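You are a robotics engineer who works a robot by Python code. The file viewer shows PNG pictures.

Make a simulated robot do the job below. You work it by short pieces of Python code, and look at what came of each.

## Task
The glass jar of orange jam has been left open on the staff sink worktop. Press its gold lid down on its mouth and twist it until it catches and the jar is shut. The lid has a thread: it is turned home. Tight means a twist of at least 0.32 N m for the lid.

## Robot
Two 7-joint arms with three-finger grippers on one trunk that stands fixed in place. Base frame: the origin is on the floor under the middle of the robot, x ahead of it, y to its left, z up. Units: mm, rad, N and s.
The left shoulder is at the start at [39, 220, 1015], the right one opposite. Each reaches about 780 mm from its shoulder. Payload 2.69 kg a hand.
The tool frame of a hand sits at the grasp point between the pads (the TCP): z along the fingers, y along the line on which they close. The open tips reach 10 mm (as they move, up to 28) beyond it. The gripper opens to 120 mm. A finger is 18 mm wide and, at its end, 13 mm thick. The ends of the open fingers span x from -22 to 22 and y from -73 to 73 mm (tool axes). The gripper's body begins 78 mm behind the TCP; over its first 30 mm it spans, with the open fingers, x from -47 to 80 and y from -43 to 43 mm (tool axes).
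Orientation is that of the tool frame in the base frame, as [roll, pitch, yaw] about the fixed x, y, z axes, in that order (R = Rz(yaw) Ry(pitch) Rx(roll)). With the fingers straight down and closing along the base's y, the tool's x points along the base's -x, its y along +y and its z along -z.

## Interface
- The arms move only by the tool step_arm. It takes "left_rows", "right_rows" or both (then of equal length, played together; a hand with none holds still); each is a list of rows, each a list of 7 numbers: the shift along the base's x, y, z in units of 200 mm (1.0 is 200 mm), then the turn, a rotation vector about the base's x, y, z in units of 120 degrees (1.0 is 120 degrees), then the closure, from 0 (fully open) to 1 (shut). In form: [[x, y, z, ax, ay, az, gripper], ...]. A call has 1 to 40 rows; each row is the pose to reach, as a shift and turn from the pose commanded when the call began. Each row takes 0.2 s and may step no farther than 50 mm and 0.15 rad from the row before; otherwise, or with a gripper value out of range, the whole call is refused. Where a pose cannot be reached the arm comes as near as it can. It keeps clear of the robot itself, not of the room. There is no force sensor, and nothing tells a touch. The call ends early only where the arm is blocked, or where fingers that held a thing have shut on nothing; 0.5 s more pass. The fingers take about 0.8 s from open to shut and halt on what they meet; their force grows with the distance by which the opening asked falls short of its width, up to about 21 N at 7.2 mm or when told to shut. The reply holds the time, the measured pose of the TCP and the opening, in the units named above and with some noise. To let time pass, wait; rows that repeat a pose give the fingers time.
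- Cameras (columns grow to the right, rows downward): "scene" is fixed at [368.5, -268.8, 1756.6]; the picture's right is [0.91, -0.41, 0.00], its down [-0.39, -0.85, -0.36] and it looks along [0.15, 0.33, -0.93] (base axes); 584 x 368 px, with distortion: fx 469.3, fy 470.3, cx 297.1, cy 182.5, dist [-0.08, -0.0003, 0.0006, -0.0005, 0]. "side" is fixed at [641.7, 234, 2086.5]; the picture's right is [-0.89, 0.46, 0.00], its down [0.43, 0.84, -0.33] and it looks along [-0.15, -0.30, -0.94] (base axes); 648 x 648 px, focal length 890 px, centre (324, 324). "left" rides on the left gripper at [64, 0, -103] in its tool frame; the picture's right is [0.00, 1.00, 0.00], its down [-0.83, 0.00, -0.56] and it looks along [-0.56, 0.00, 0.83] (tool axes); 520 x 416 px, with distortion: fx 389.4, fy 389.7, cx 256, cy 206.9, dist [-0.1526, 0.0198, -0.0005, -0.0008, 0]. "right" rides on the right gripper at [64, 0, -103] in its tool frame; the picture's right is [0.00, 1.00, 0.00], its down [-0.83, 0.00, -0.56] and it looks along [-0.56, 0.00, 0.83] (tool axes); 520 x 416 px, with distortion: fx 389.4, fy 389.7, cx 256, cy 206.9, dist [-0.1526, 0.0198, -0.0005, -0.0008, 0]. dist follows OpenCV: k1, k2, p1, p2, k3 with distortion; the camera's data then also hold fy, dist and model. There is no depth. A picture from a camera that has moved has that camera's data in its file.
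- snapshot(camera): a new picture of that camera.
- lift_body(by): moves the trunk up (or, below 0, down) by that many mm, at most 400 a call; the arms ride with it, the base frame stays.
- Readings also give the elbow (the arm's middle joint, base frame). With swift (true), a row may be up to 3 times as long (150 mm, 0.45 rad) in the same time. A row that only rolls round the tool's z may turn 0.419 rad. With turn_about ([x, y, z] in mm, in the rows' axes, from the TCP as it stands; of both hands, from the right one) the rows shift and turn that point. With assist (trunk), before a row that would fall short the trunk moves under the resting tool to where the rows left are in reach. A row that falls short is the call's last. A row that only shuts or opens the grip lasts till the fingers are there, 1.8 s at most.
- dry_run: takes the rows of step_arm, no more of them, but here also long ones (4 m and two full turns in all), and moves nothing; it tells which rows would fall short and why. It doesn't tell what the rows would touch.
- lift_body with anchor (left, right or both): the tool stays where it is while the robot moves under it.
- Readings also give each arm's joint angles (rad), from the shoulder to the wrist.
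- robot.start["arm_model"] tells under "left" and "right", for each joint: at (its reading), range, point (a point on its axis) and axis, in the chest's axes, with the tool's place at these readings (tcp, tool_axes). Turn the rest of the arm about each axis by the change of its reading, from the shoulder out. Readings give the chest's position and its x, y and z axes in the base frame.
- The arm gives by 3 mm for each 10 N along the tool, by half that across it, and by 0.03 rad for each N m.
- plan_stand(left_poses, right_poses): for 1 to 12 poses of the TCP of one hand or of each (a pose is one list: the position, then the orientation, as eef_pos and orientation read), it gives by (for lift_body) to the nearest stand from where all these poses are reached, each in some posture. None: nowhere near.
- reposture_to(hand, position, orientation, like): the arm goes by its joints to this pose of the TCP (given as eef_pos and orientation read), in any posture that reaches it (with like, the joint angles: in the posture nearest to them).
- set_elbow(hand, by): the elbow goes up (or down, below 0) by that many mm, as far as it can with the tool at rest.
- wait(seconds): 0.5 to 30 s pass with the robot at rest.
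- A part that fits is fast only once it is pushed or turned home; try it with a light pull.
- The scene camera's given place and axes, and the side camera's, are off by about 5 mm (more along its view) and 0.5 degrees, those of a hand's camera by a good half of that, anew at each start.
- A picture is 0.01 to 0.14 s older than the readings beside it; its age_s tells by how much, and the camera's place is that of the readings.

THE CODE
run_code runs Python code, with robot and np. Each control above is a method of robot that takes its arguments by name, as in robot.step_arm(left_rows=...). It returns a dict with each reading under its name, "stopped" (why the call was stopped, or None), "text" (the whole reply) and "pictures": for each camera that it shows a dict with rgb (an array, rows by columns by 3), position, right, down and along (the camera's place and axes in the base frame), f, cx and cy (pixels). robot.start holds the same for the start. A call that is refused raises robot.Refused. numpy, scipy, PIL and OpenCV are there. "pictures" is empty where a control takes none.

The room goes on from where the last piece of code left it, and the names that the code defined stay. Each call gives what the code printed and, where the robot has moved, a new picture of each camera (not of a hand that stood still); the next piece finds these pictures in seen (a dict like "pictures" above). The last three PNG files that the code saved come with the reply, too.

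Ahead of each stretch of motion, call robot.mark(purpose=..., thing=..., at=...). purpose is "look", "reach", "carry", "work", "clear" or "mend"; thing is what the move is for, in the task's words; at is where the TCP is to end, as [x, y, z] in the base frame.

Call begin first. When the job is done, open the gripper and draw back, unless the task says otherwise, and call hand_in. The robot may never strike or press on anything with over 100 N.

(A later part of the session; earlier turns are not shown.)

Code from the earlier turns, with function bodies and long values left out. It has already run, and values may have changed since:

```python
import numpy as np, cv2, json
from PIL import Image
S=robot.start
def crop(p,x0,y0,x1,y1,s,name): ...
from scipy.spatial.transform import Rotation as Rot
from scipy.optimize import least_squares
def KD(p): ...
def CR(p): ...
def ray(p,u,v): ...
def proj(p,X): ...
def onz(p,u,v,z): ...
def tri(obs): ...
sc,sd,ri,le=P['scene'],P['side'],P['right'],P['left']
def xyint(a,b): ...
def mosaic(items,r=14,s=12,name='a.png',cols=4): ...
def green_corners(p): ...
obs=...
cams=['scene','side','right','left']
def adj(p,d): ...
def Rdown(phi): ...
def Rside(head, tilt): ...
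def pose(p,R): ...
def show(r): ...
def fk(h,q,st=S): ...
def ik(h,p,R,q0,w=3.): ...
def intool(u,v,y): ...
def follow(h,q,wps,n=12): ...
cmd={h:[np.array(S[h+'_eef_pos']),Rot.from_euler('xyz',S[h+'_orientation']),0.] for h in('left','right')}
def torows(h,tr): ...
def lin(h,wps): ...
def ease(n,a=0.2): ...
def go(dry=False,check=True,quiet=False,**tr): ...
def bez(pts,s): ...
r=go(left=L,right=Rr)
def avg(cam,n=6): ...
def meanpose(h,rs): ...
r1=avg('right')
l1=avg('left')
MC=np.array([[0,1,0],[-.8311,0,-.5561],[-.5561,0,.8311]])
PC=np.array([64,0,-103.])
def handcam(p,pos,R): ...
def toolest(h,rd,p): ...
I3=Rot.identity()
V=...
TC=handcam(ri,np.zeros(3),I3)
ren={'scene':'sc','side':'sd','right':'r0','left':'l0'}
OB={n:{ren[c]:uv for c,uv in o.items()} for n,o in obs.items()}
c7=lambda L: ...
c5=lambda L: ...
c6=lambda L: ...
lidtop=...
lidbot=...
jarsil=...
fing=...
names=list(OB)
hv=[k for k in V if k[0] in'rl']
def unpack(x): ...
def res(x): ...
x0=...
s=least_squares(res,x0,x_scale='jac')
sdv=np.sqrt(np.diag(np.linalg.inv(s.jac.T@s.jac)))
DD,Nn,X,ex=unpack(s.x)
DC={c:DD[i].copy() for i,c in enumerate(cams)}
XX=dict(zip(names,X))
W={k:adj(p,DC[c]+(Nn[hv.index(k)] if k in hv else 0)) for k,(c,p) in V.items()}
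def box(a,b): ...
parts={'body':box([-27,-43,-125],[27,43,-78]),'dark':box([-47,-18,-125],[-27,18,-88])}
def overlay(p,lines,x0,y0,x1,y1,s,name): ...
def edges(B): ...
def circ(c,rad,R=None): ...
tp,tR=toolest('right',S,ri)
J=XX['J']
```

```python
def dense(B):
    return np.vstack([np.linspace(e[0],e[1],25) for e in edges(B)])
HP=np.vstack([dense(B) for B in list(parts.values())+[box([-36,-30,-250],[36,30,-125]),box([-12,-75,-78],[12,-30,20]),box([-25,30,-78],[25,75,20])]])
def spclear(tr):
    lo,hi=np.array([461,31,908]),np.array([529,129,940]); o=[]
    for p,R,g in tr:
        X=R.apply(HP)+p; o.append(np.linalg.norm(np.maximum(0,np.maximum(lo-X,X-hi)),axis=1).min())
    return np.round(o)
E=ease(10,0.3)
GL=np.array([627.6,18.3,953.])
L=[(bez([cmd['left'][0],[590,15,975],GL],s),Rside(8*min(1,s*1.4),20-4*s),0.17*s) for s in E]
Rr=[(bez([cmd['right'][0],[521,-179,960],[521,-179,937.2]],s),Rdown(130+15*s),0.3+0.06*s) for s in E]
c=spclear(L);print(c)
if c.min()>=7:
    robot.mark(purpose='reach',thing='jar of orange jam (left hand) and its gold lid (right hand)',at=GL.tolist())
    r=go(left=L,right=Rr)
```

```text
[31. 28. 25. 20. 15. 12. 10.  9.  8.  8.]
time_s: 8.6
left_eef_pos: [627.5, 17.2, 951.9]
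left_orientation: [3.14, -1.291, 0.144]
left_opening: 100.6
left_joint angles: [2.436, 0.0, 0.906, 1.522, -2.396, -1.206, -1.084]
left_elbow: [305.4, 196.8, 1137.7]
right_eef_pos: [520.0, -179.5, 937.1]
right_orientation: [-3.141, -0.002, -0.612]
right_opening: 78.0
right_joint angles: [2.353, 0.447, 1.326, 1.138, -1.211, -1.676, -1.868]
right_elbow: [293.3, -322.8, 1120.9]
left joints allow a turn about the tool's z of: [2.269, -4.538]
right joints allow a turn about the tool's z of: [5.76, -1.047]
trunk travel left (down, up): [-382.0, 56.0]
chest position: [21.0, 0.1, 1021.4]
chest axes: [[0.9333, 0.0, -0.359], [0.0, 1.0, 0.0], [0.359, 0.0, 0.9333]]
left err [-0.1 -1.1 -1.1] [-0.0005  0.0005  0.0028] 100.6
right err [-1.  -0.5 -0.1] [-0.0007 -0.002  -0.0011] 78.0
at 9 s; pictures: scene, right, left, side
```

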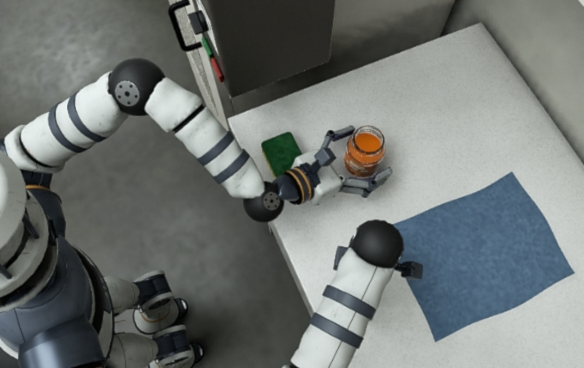

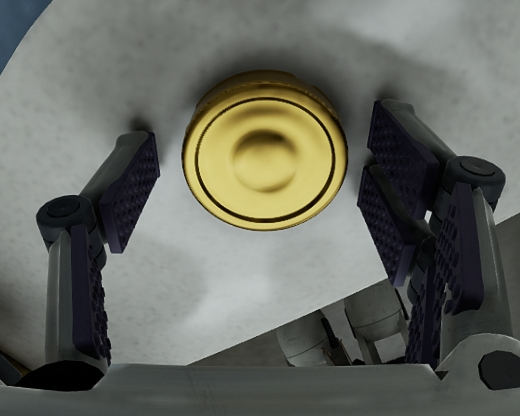

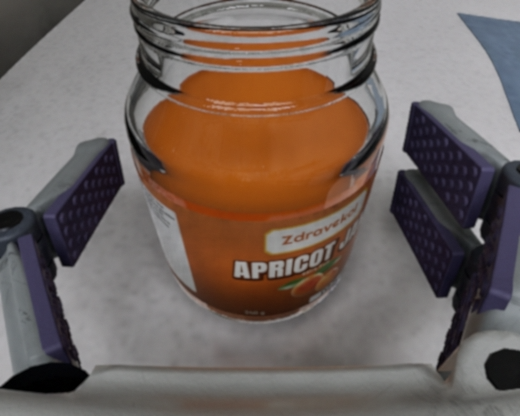

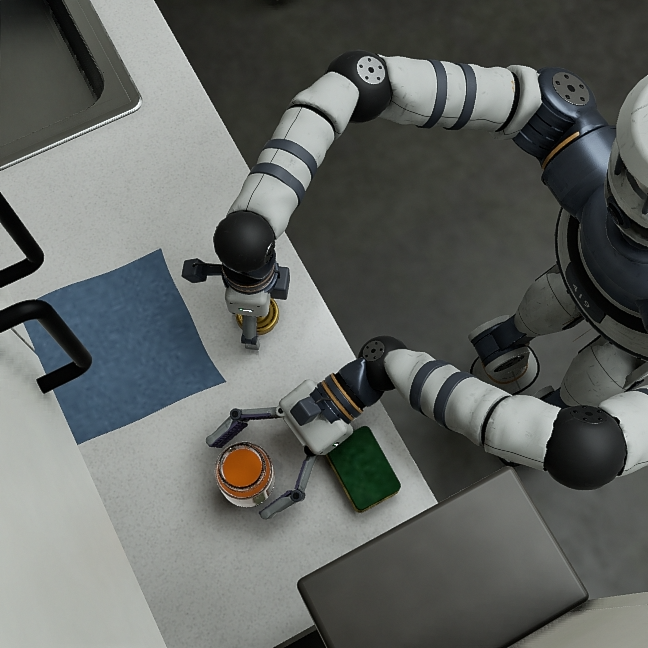

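```python
r2=avg('right');l2=avg('left');rd2=r
TR=adj(TC,DC['right']);TL=adj(TC,DC['left'])
def withimg(c,p): q=dict(c);q['rgb']=p['rgb'];return q
from scipy.ndimage import map_coordinates
def ringfit(cam,c,z,r0=24.3):
    g=cam['rgb'].astype(float).mean(2); pts=[]
    for a in np.linspace(0,2*np.pi,72,endpoint=False):
        rr=np.linspace(r0-3,r0+3,61); X=np.c_[c[0]+rr*np.cos(a),c[1]+rr*np.sin(a),0*rr+z]; uv=proj(cam,X)
        v=map_coordinates(g,[uv[:,1]-.5,uv[:,0]-.5],order=1); w=np.maximum(0,(np.median(v)+v.min())/2-v)
        if np.median(v)-v.min()>15: pts.append((X*w[:,None]).sum(0)/w.sum())
    pts=np.array(pts); s=least_squares(lambda x:np.linalg.norm(pts[:,:2]-x[:2],axis=1)-x[2],[*c[:2],r0],loss='soft_l1',f_scale=.1)
    return s.x.round(2),len(pts),np.median(abs(s.fun)).round(2)
for h,p in(('right',r2),('left',l2)): print(h,toolest(h,r,p)[0],toolest(h,r,p)[0]-cmd[h][0])
W['r2']=adj(handcam(r2,*toolest('right',r,r2)),DC['right']);W['l2']=adj(handcam(l2,*toolest('left',r,l2)),DC['left'])
for z in(921,923,925): print(z,ringfit(W['r1'],XX['L'],z),ringfit(W['r2'],XX['L'],z))
print('tool',ringfit(withimg(TR,r2),[0,0],14))
overlay(W['r2'],[circ([*XX['L'][:2],z],29.3) for z in(922.5,908.4)],130,50,410,250,5,'a.png')
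overlay(W['l2'],[circ([J[0],J[1],z],rr) for z,rr in[(1011.5,26),(996,28.7),(981,35.8),(916,35.8)]],100,0,420,340,4,'b.png')
```

```text
right [ 520.25841212 -178.76937939  936.26512001] [-0.74158788  0.23062061 -0.93487999]
left [627.52692085  17.64096423 952.205617  ] [-0.07307915 -0.65903577 -0.794383  ]
921 (array([ 520.14, -179.85,   24.54]), 72, np.float64(0.16)) (array([ 519.85, -179.93,   24.4 ]), 72, np.float64(0.1))
923 (array([ 520.47, -180.37,   24.1 ]), 72, np.float64(0.08)) (array([ 520.59, -180.41,   23.9 ]), 72, np.float64(0.02))
925 (array([ 520.84, -180.9 ,   23.73]), 72, np.float64(0.04)) (array([ 521.41, -180.94,   23.54]), 72, np.float64(0.06))
tool (array([ 0.85,  0.9 , 24.22]), 72, np.float64(0.09))
at 9 s; pictures: a.png, b.png
```

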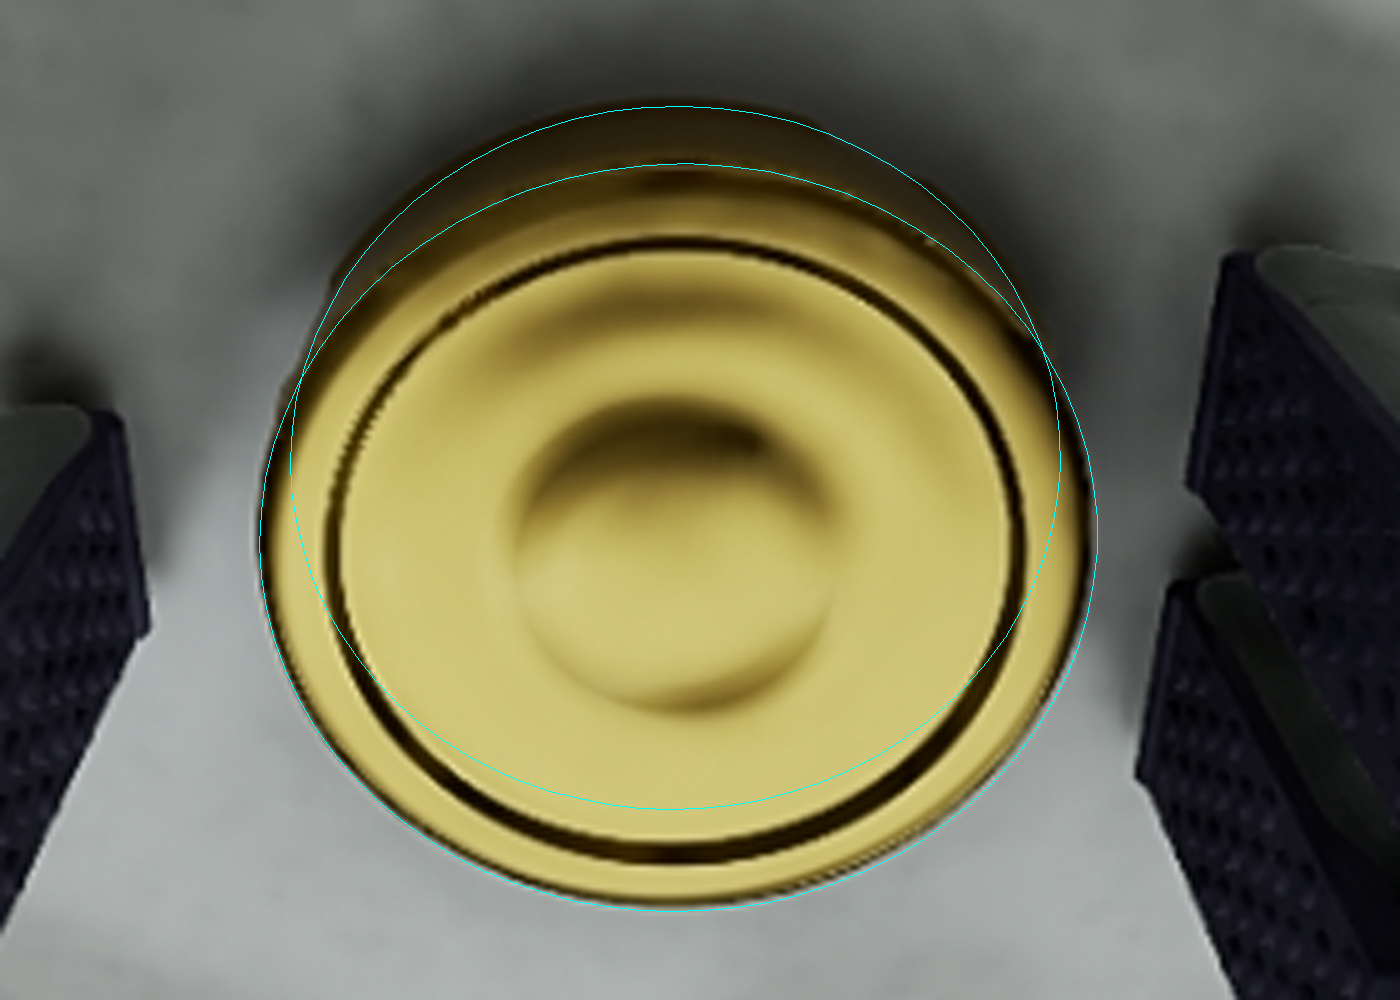

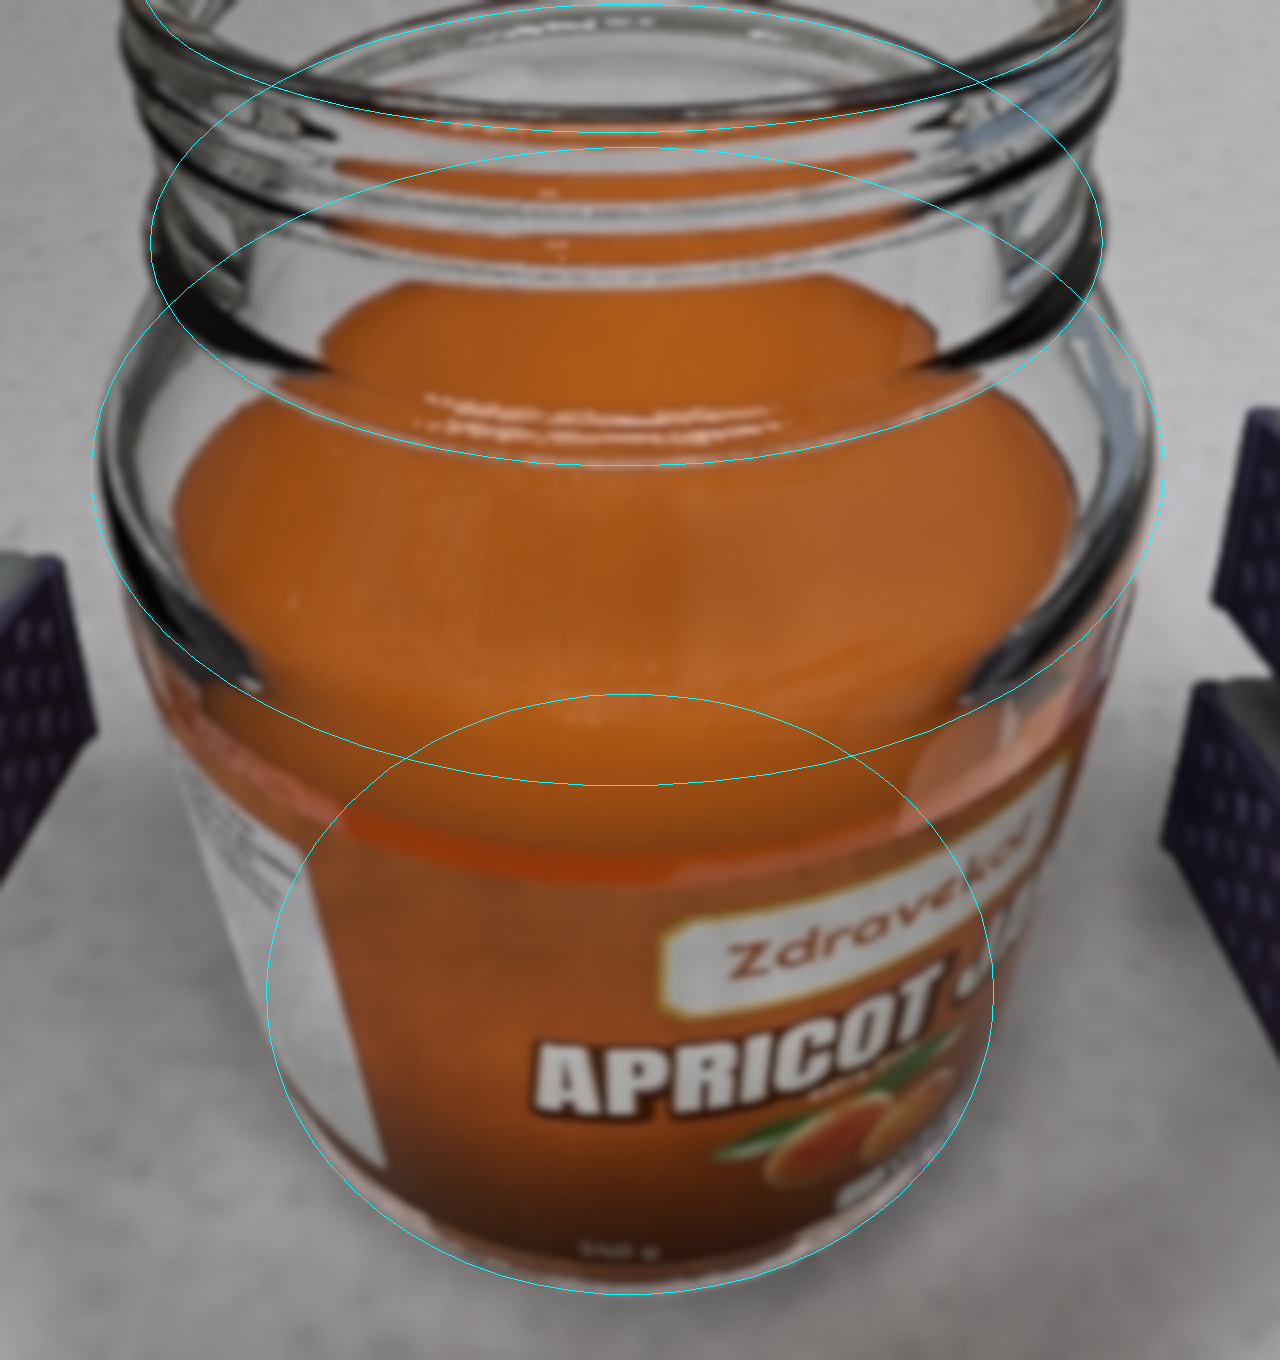

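```python
pl,Rl,_=cmd['left'];pr,Rr0,_=cmd['right']
dr=Rr0.apply([1.0,0.9,-0.7]);dl=np.array([0,1.1,0])
L=[(pl+dl,Rl,g) for g in(.27,.36,.44,.55,1)]
Rr=[(pr+dr,Rr0,g) for g in(.42,.48,.54,.65,1)]
robot.mark(purpose='reach',thing='jar of orange jam (left hand) and its gold lid (right hand)',at=(pl+dl).tolist())
r=go(left=L,right=Rr); rd3=r
r3=avg('right');l3=avg('left')
print('tool',ringfit(withimg(TR,r3),[0,0],14.2))
GRASP={h:[cmd[h][0].copy(),cmd[h][1]] for h in cmd}
for h,p in(('right',r3),('left',l3)): print(h,toolest(h,r,p)[0],toolest(h,r,p)[0]-cmd[h][0])
```

```text
time_s: 10.5
left_eef_pos: [628.5, 17.7, 953.3]
left_orientation: [3.139, -1.291, 0.146]
left_opening: 70.8
left_joint angles: [2.436, 0.003, 0.904, 1.524, -2.398, -1.203, -1.084]
left_elbow: [304.8, 196.0, 1138.1]
right_eef_pos: [521.0, -180.2, 937.4]
right_orientation: [-3.141, -0.002, -0.612]
right_opening: 60.6
right_joint angles: [2.354, 0.449, 1.325, 1.134, -1.21, -1.677, -1.871]
right_elbow: [294.1, -321.1, 1117.3]
left joints allow a turn about the tool's z of: [2.269, -4.538]
right joints allow a turn about the tool's z of: [5.76, -1.047]
trunk travel left (down, up): [-382.0, 56.0]
chest position: [21.0, 0.1, 1021.4]
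chest axes: [[0.9333, 0.0, -0.3591], [0.0, 1.0, 0.0], [0.3591, 0.0, 0.9333]]
left err [ 0.9 -1.7  0.3] [-0.0008  0.0004  0.0039] 70.8
right err [-0.3  0.1 -0.5] [-0.0007 -0.002  -0.0011] 60.6
tool (array([ 0.28, -0.11, 24.17]), 72, np.float64(0.15))
right [ 521.25575573 -179.97765579  937.31863634] [-0.04717752  0.33315749 -0.58136366]
left [628.46086686  18.5543355  952.48070712] [ 0.86086686 -0.8456645  -0.51929288]
at 11 s; pictures: scene, right, left, side
```

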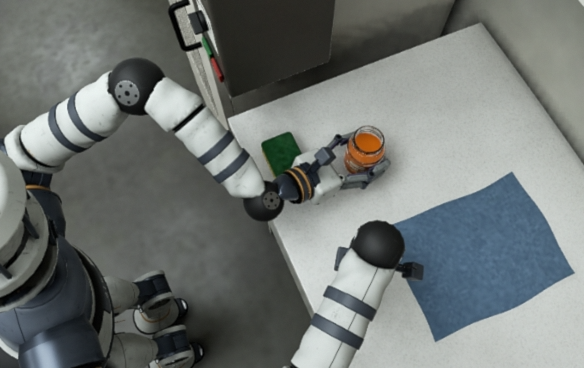

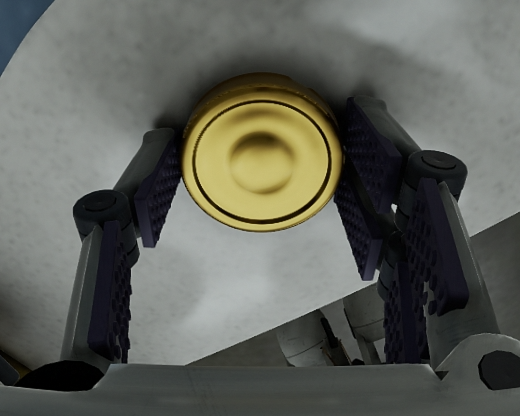

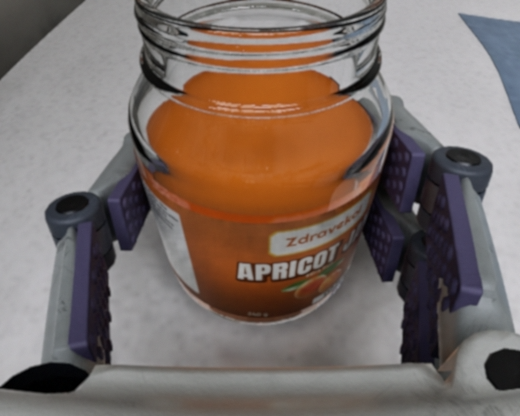

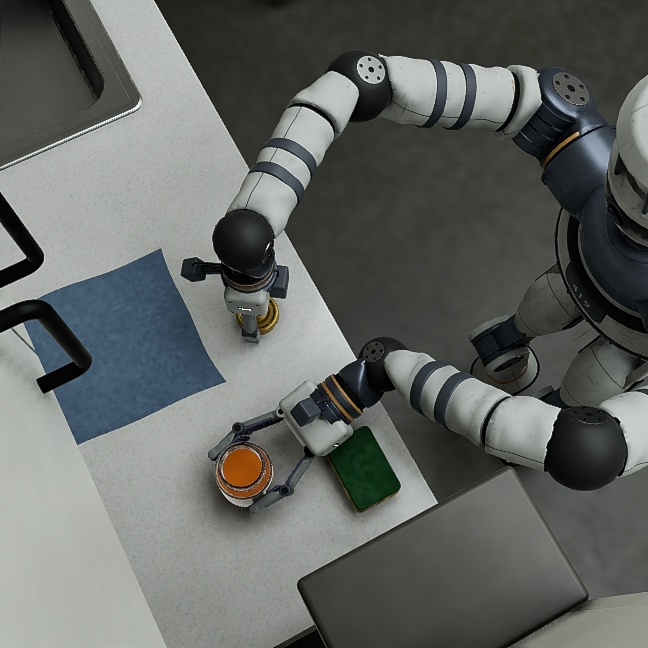

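```python
HP=np.vstack([dense(B) for B in list(parts.values())+[box([-36,-30,-250],[36,30,-125]),box([-12,-56,-78],[12,-30,24]),box([-25,30,-78],[25,56,24])]])
def smooth(t): t=np.clip(t,0,1); return t*t*(3-2*t)
pl=cmd['left'][0].copy();pr=cmd['right'][0].copy()
WL=np.array([483.,-115,953.0]); HL=-20
n=20; T=np.linspace(0,1,n+1)[1:]
L=[]
for t in T:
    s=smooth((t-.08)/.8); p=bez([pl,[580,-75,953],WL],s); p[2]+=20*(smooth(t/.25)-smooth((t-.65)/.35)); L.append((p,Rside(8+(HL-8)*s,16),1.))
Rr=[(bez([pr,[521,-182,1010],[489,-195,1054]],smooth(t/.7)),Rdown(145+50*smooth((t-.1)/.7)),1.) for t in T]
c=spclear(L);print(c); print([round(np.linalg.norm(a[0][:2]-b[0][:2])) for a,b in zip(L,Rr)])
if c.min()>=7:
    robot.mark(purpose='carry',thing='jar of orange jam, to where the lid hand reaches over it',at=WL.tolist())
    r=go(left=L,right=Rr)
```

```text
[ 7.  8. 12. 19. 26. 29. 33. 38. 42. 49. 57. 64. 69. 73. 76. 78. 78. 77.
 77. 76.]
[226, 226, 222, 215, 205, 193, 180, 166, 152, 138, 125, 113, 102, 93, 86, 82, 80, 80, 80, 80]
time_s: 15.0
left_eef_pos: [484.3, -115.3, 952.4]
left_orientation: [3.141, -1.291, -0.348]
left_opening: 70.8
left_joint angles: [2.531, -0.054, 1.066, 1.958, -2.58, -1.227, -0.969]
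left_elbow: [287.7, 179.6, 1165.4]
right_eef_pos: [488.5, -194.6, 1054.4]
right_orientation: [3.139, 0.0, 0.259]
right_opening: 60.6
right_joint angles: [2.571, 0.415, 1.321, 0.997, -1.091, -1.902, -2.813]
right_elbow: [266.0, -313.6, 1173.1]
left joints allow a turn about the tool's z of: [2.443, -4.538]
right joints allow a turn about the tool's z of: [6.283, -0.175]
trunk travel left (down, up): [-382.0, 56.0]
chest position: [20.4, -0.3, 1023.6]
chest axes: [[0.9342, 0.0, -0.3568], [0.0, 1.0, 0.0], [0.3568, 0.0, 0.9342]]
left err [ 1.3 -0.3 -0.6] [0.     0.0006 0.0005] 70.8
right err [-0.5  0.4  0.4] [-0.0025 -0.0007 -0.0028] 60.6
at 15 s; pictures: scene, right, left, side
```

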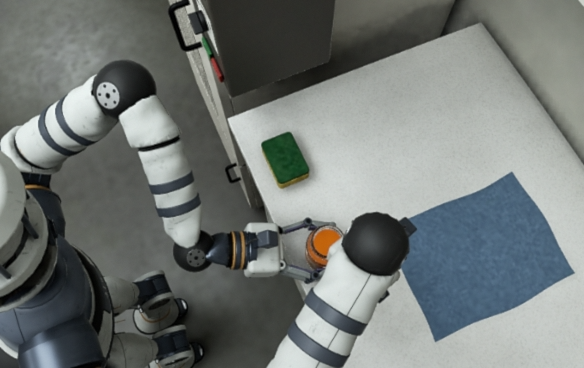

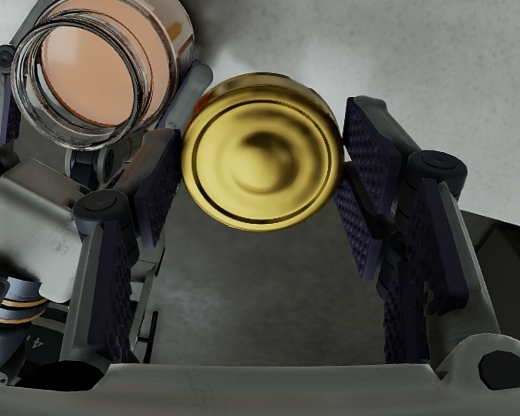

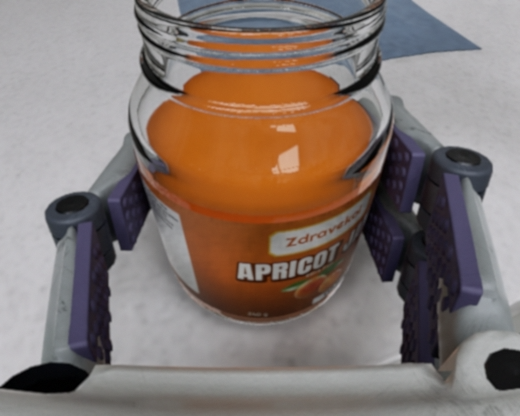

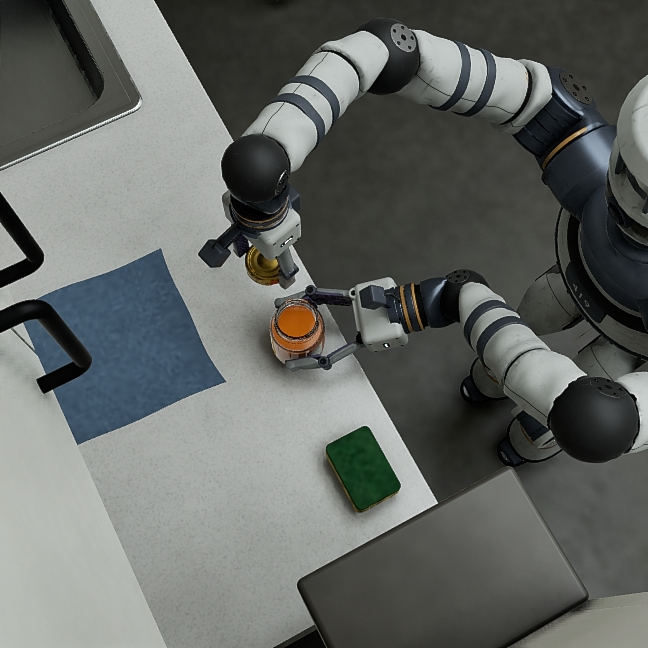

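```python
rd4=r;r4=avg('right');l4=avg('left');s4=avg('side')
for h,p in(('right',r4),('left',l4)): print(h,toolest(h,r,p)[0],toolest(h,r,p)[0]-cmd[h][0],(toolest(h,r,p)[1]*cmd[h][1].inv()).as_rotvec())
W['r4']=adj(handcam(r4,*toolest('right',r,r4)),DC['right']);W['l4']=adj(handcam(l4,*toolest('left',r,l4)),DC['left']);W['s4']=withimg(W['sd'],s4)
print('lid in tool',ringfit(withimg(TR,r4),[0,0],14.2))
J4=toolest('left',r,l4)[0]+Rot.from_euler('z',HL,degrees=True).apply([5.5,0,0]);print(J4)
prof=[(1012,26.5),(996,28.7),(981,35.8),(917,35.8)]
cs=[circ([J4[0],J4[1],z],rr) for z,rr in prof]
overlay(W['r4'],[cs[0],cs[3]],0,0,220,170,6,'a.png')
overlay(W['l4'],cs,100,0,420,340,4,'b.png')
overlay(W['s4'],[cs[0],cs[3]],240,240,340,380,8,'c.png')
```

```text
right [ 488.64504947 -194.88595587 1053.84773714] [-0.35495053  0.11404413 -0.15226286] [-0.00220493  0.00031819 -0.00018709]
left [ 484.1007873  -115.20510179  953.38587429] [ 1.1007873  -0.20510179  0.38587429] [ 0.00161498 -0.00018818  0.00075378]
lid in tool (array([ 0.46,  0.96, 24.69]), 72, np.float64(0.38))
[ 489.26909671 -117.08621257  953.38587429]
at 15 s; pictures: a.png, b.png, c.png
```

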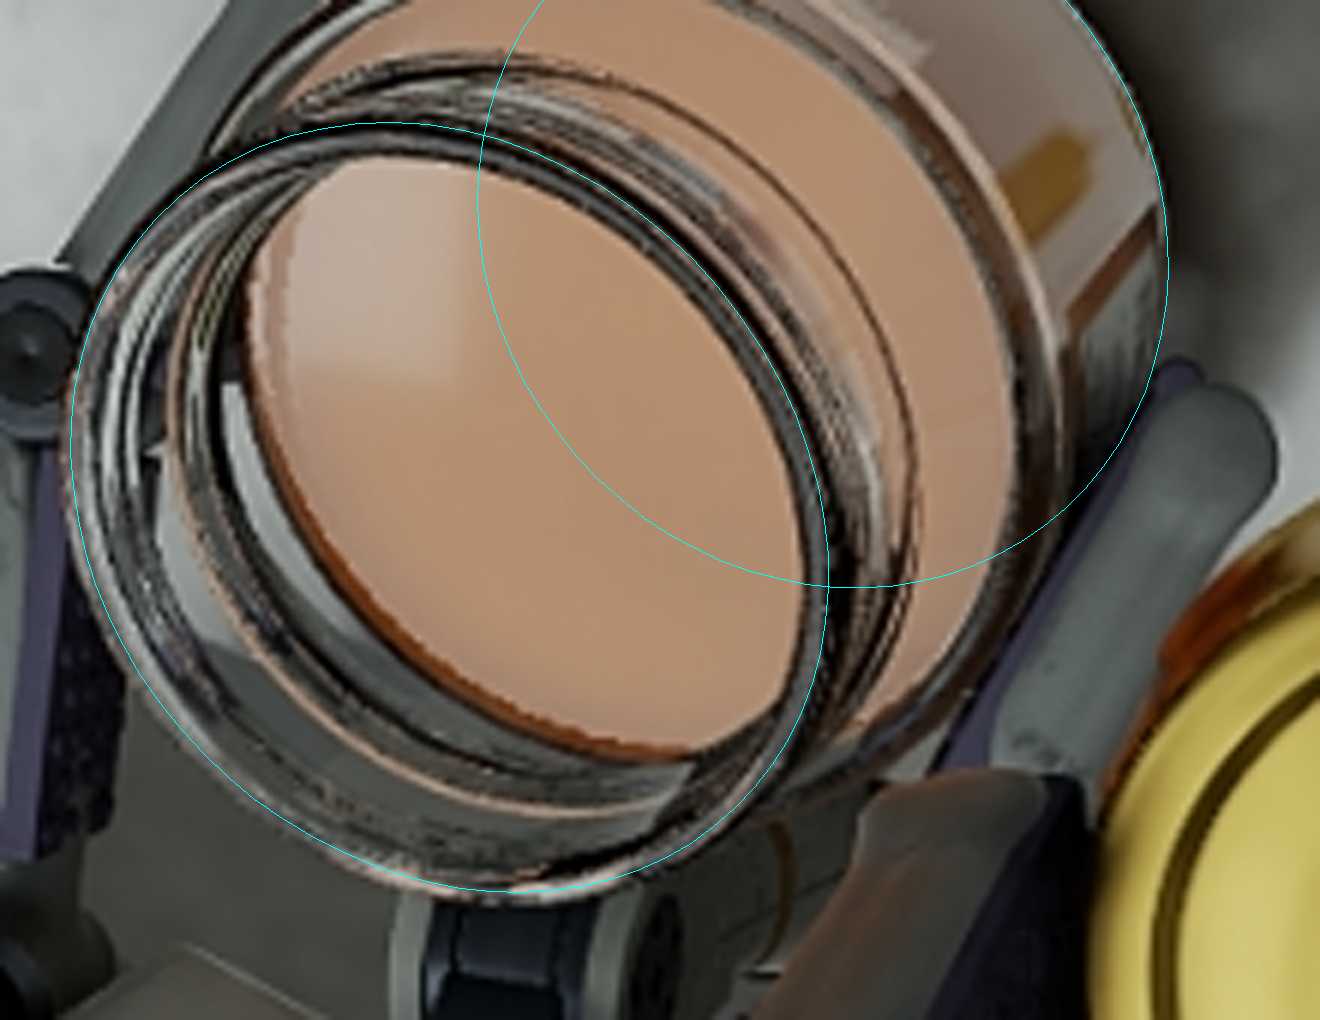

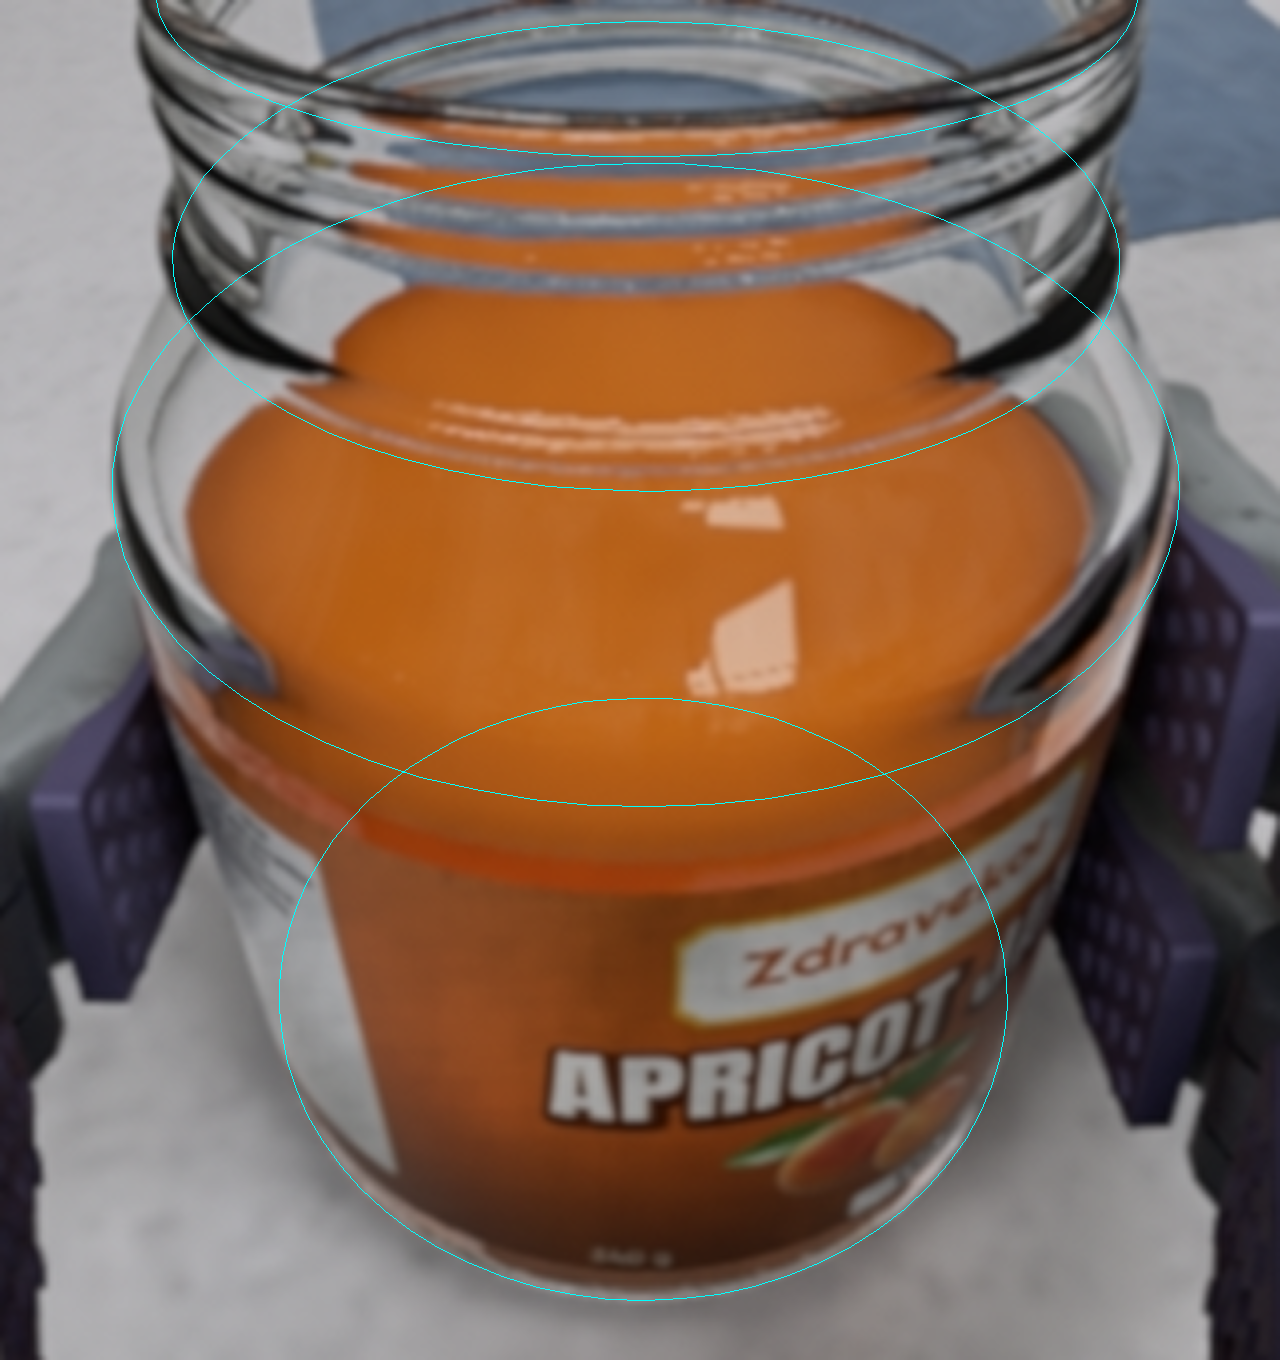

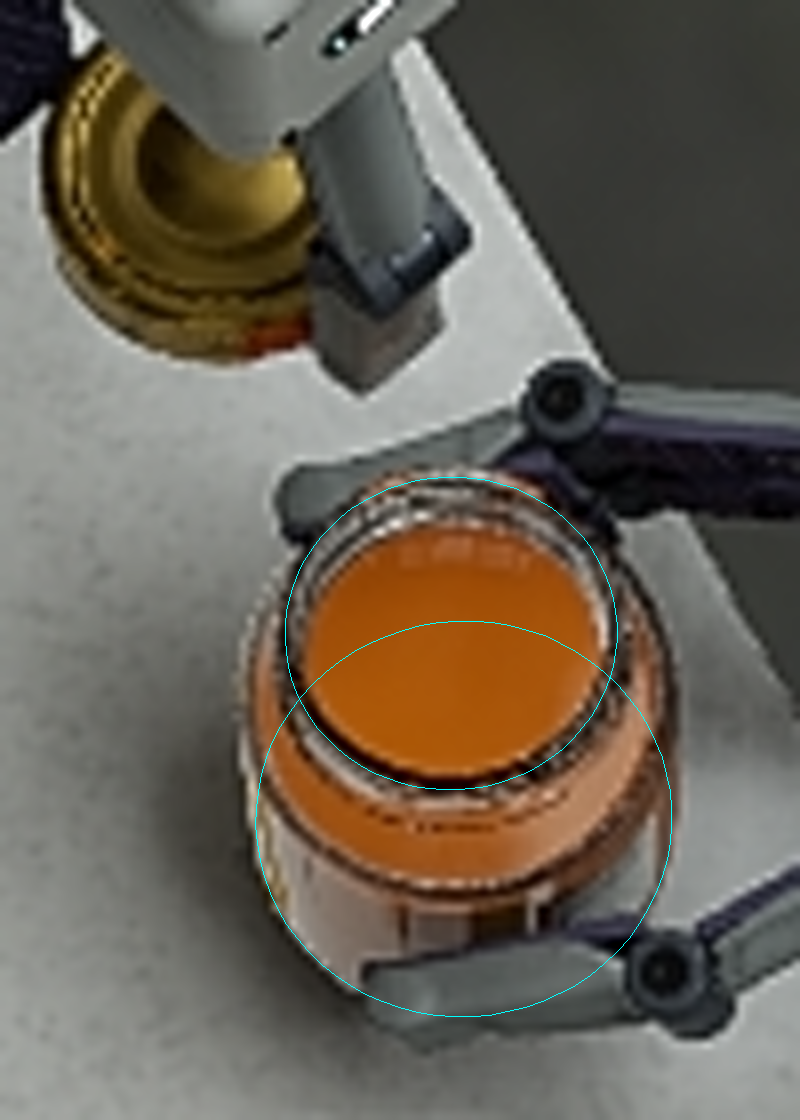

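```python
pr=cmd['right'][0].copy(); CX=np.array([489.1,-117.1])
Rr=[(bez([pr,[*CX,1056],[*CX,1055],[*CX,1044]],s),Rdown(195),1.) for s in ease(10,.4)]
robot.mark(purpose='carry',thing='gold lid',at=[*CX.tolist(),1044])
r=go(right=Rr); rd5=r
r5=avg('right');l5=avg('left')
tp,tR=toolest('right',r,r5);print(tp)
lpose=(np.array([483.9,-115.3,952.7]),cmd['left'][1])
LC=adj(handcam(l5,*lpose),DC['left'])
overlay(withimg(LC,l5),[circ([489,-117,1012.7],26.5),circ([489,-117,996],28.9),circ([489,-117,tp[2]-29.3],29.8)],100,0,420,160,4,'b.png')
overlay(adj(handcam(r5,tp,tR),DC['right']),[circ([489,-117,z],rr) for z,rr in prof[1:]],130,20,410,250,5,'a.png')
```

```text
time_s: 17.1
left_eef_pos: [484.2, -115.5, 952.4]
left_orientation: [3.139, -1.291, -0.346]
left_opening: 70.8
left_joint angles: [2.531, -0.052, 1.066, 1.958, -2.58, -1.227, -0.969]
left_elbow: [287.7, 179.6, 1165.4]
right_eef_pos: [488.2, -117.5, 1043.3]
right_orientation: [3.139, -0.001, 0.259]
right_opening: 60.6
right_joint angles: [2.553, 0.243, 1.319, 0.951, -1.03, -1.847, -2.695]
right_elbow: [280.8, -262.6, 1178.7]
right joints allow a turn about the tool's z of: [6.283, -0.349]
trunk travel left (down, up): [-382.0, 56.0]
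chest position: [20.4, -0.3, 1023.6]
chest axes: [[0.9342, 0.0, -0.3568], [0.0, 1.0, 0.0], [0.3568, 0.0, 0.9342]]
left err [ 1.2 -0.5 -0.6] [-0.0005  0.0008  0.0006] 70.8
right err [-0.9 -0.4 -0.7] [-0.0022 -0.0016 -0.0028] 60.6
[ 488.60852759 -117.06718258 1043.86681573]
at 17 s; pictures: scene, right, side, b.png, a.png
```

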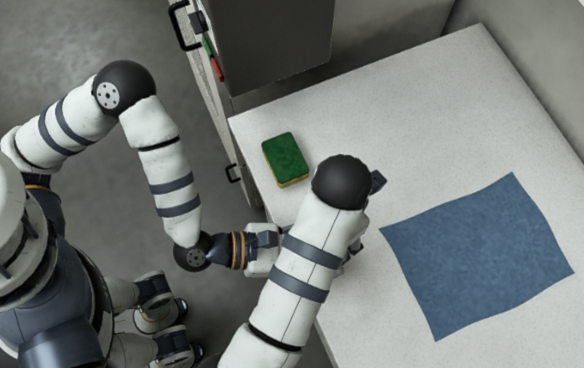

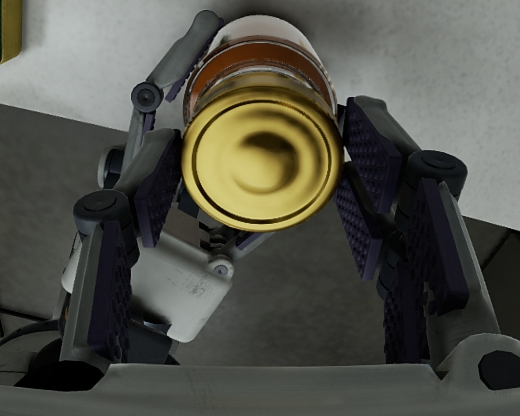

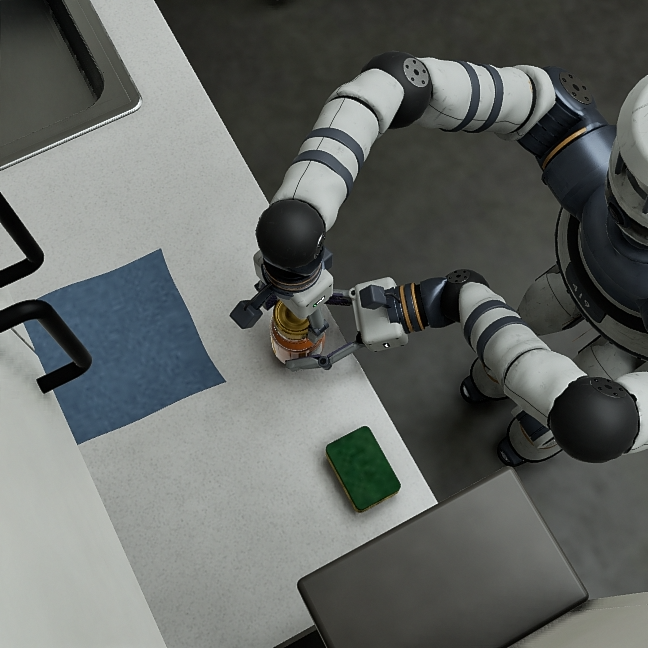

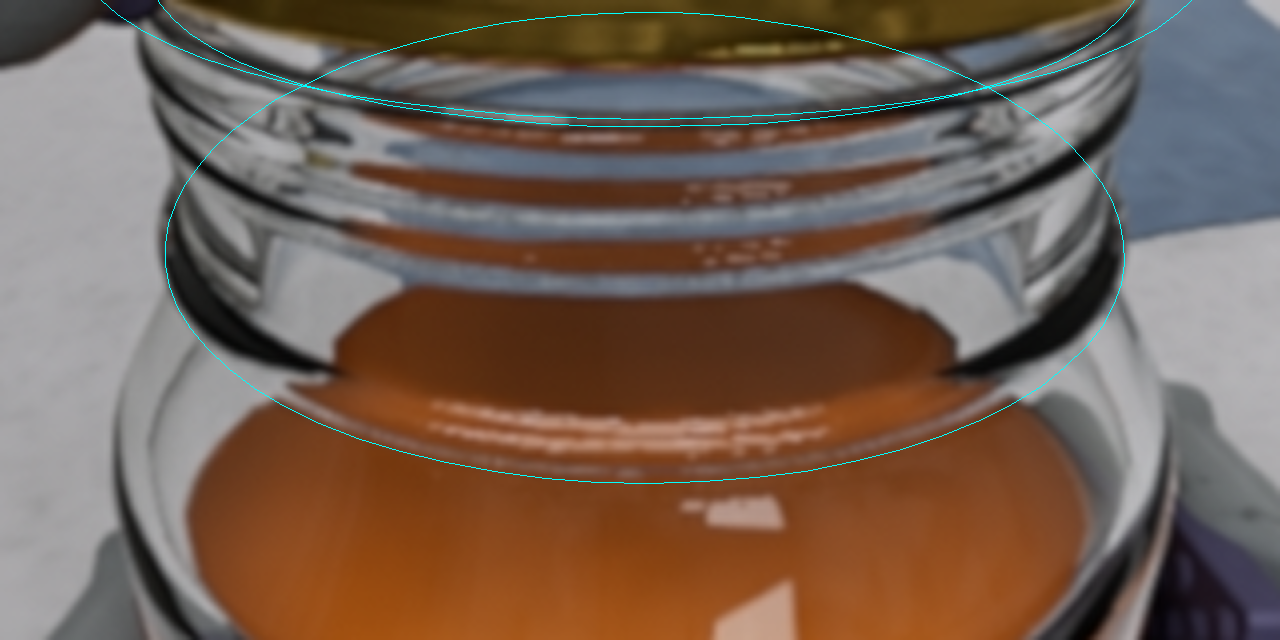

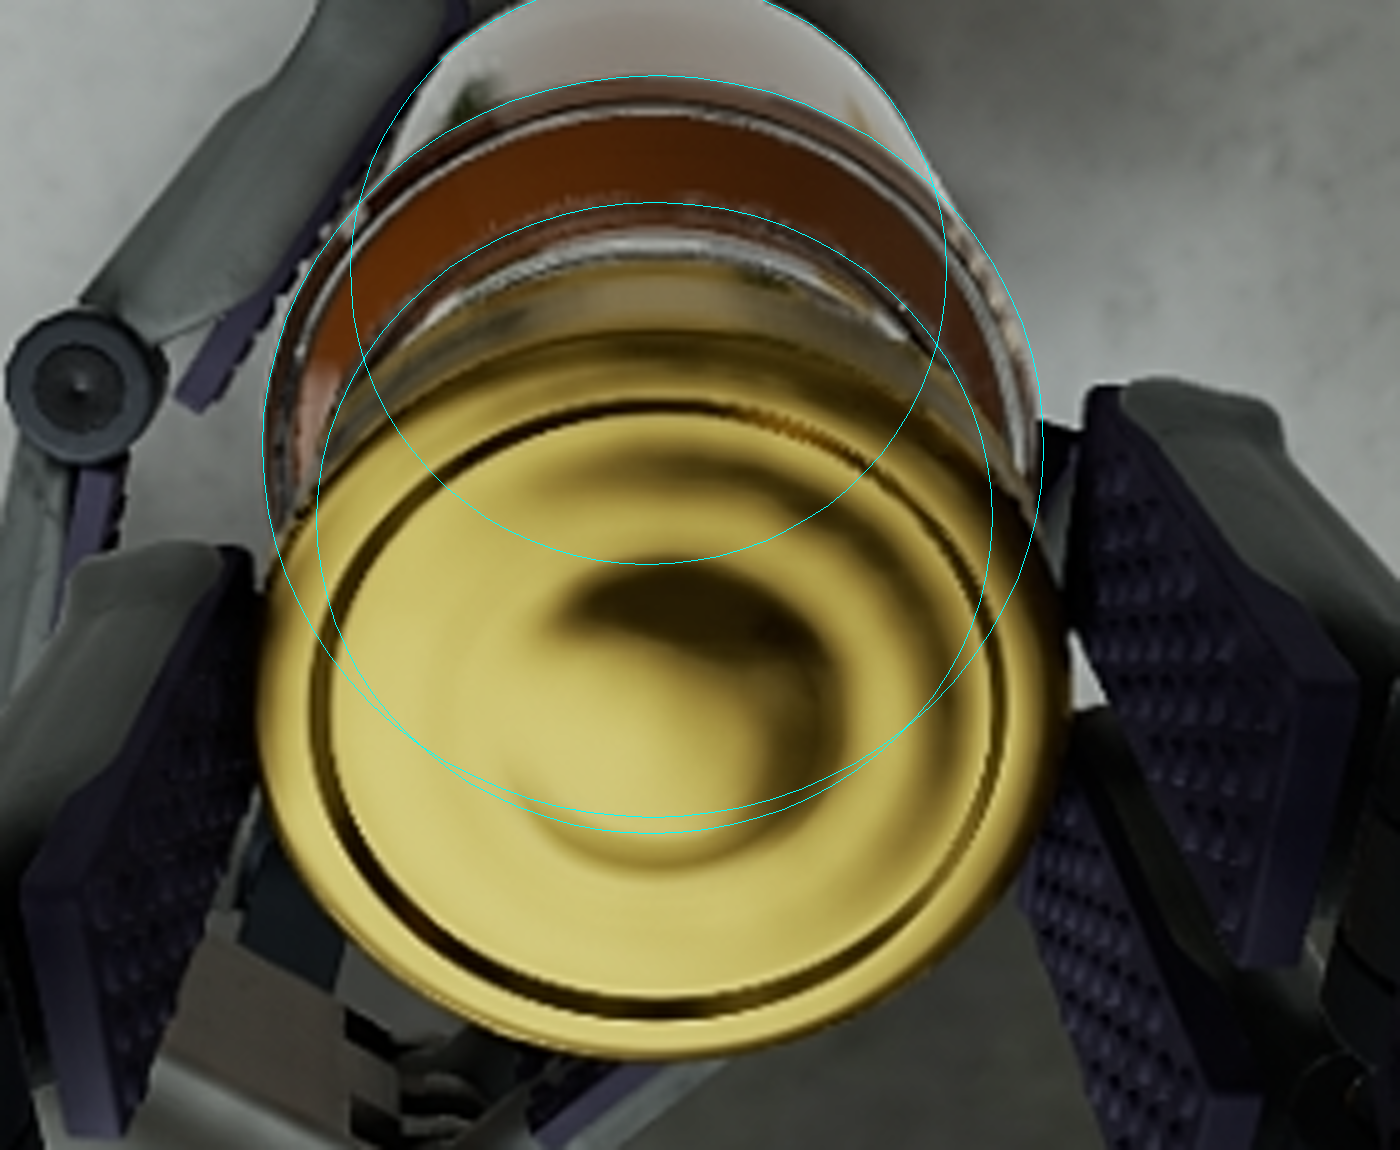

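```python
pr=cmd['right'][0].copy()
Rr=[(pr+np.array([0,0,-14.])*s,Rdown(195+8*smooth(s*2)),1.) for s in ease(6,.3)]
robot.mark(purpose='work',thing='gold lid, pressed onto the mouth of the jar',at=[*CX.tolist(),1030])
r=go(right=Rr,quiet=True)
HIST=[]
def lidedge(p):
    im=p['rgb'].astype(float); q=(im[...,1]-im[...,2])/(im[...,0]+8)-1.2*np.abs(im[...,1]/(im[...,0]+1)-.84); out=[]
    for u in (180,220,260,300,340):
        col=q[:150,u-4:u+5].mean(1); i=np.nonzero(col>.28)[0]; out.append(int(i.max())+1 if len(i) else None)
    return out
def look():
    global ra,la
    ra=avg('right');la=avg('left');tp,tR=toolest('right',r,ra);HIST.append((r,ra,la,[cmd['right'][0].copy(),cmd['right'][1]]))
    print('tcp',tp.round(2),'cmd',cmd['right'][0],'roterr',(tR*cmd['right'][1].inv()).as_rotvec().round(4),'edge',lidedge(la),r['right_joint angles'],r['left_joint angles'])
    crop(la,40,0,500,340,3,'b.png')
print(lidedge(l5));look()
```

```text
left err [-0.1 -1.4 -0.6] [ 0.004   0.0023 -0.0008] 70.8
right err [-1.7  0.4  3.7] [ 0.0026 -0.0021 -0.0034] 60.6
[10, 13, 15, 14, 10]
tcp [ 487.83 -117.18 1032.96] cmd [ 489.1 -117.1 1030. ] roterr [ 0.0016 -0.0021 -0.0017] edge [66, 75, 77, 73, 67] [2.513, 0.276, 1.37, 1.011, -1.077, -1.834, -2.794] [2.527, -0.056, 1.065, 1.958, -2.58, -1.225, -0.969]
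at 19 s; pictures: scene, right, side, b.png
```

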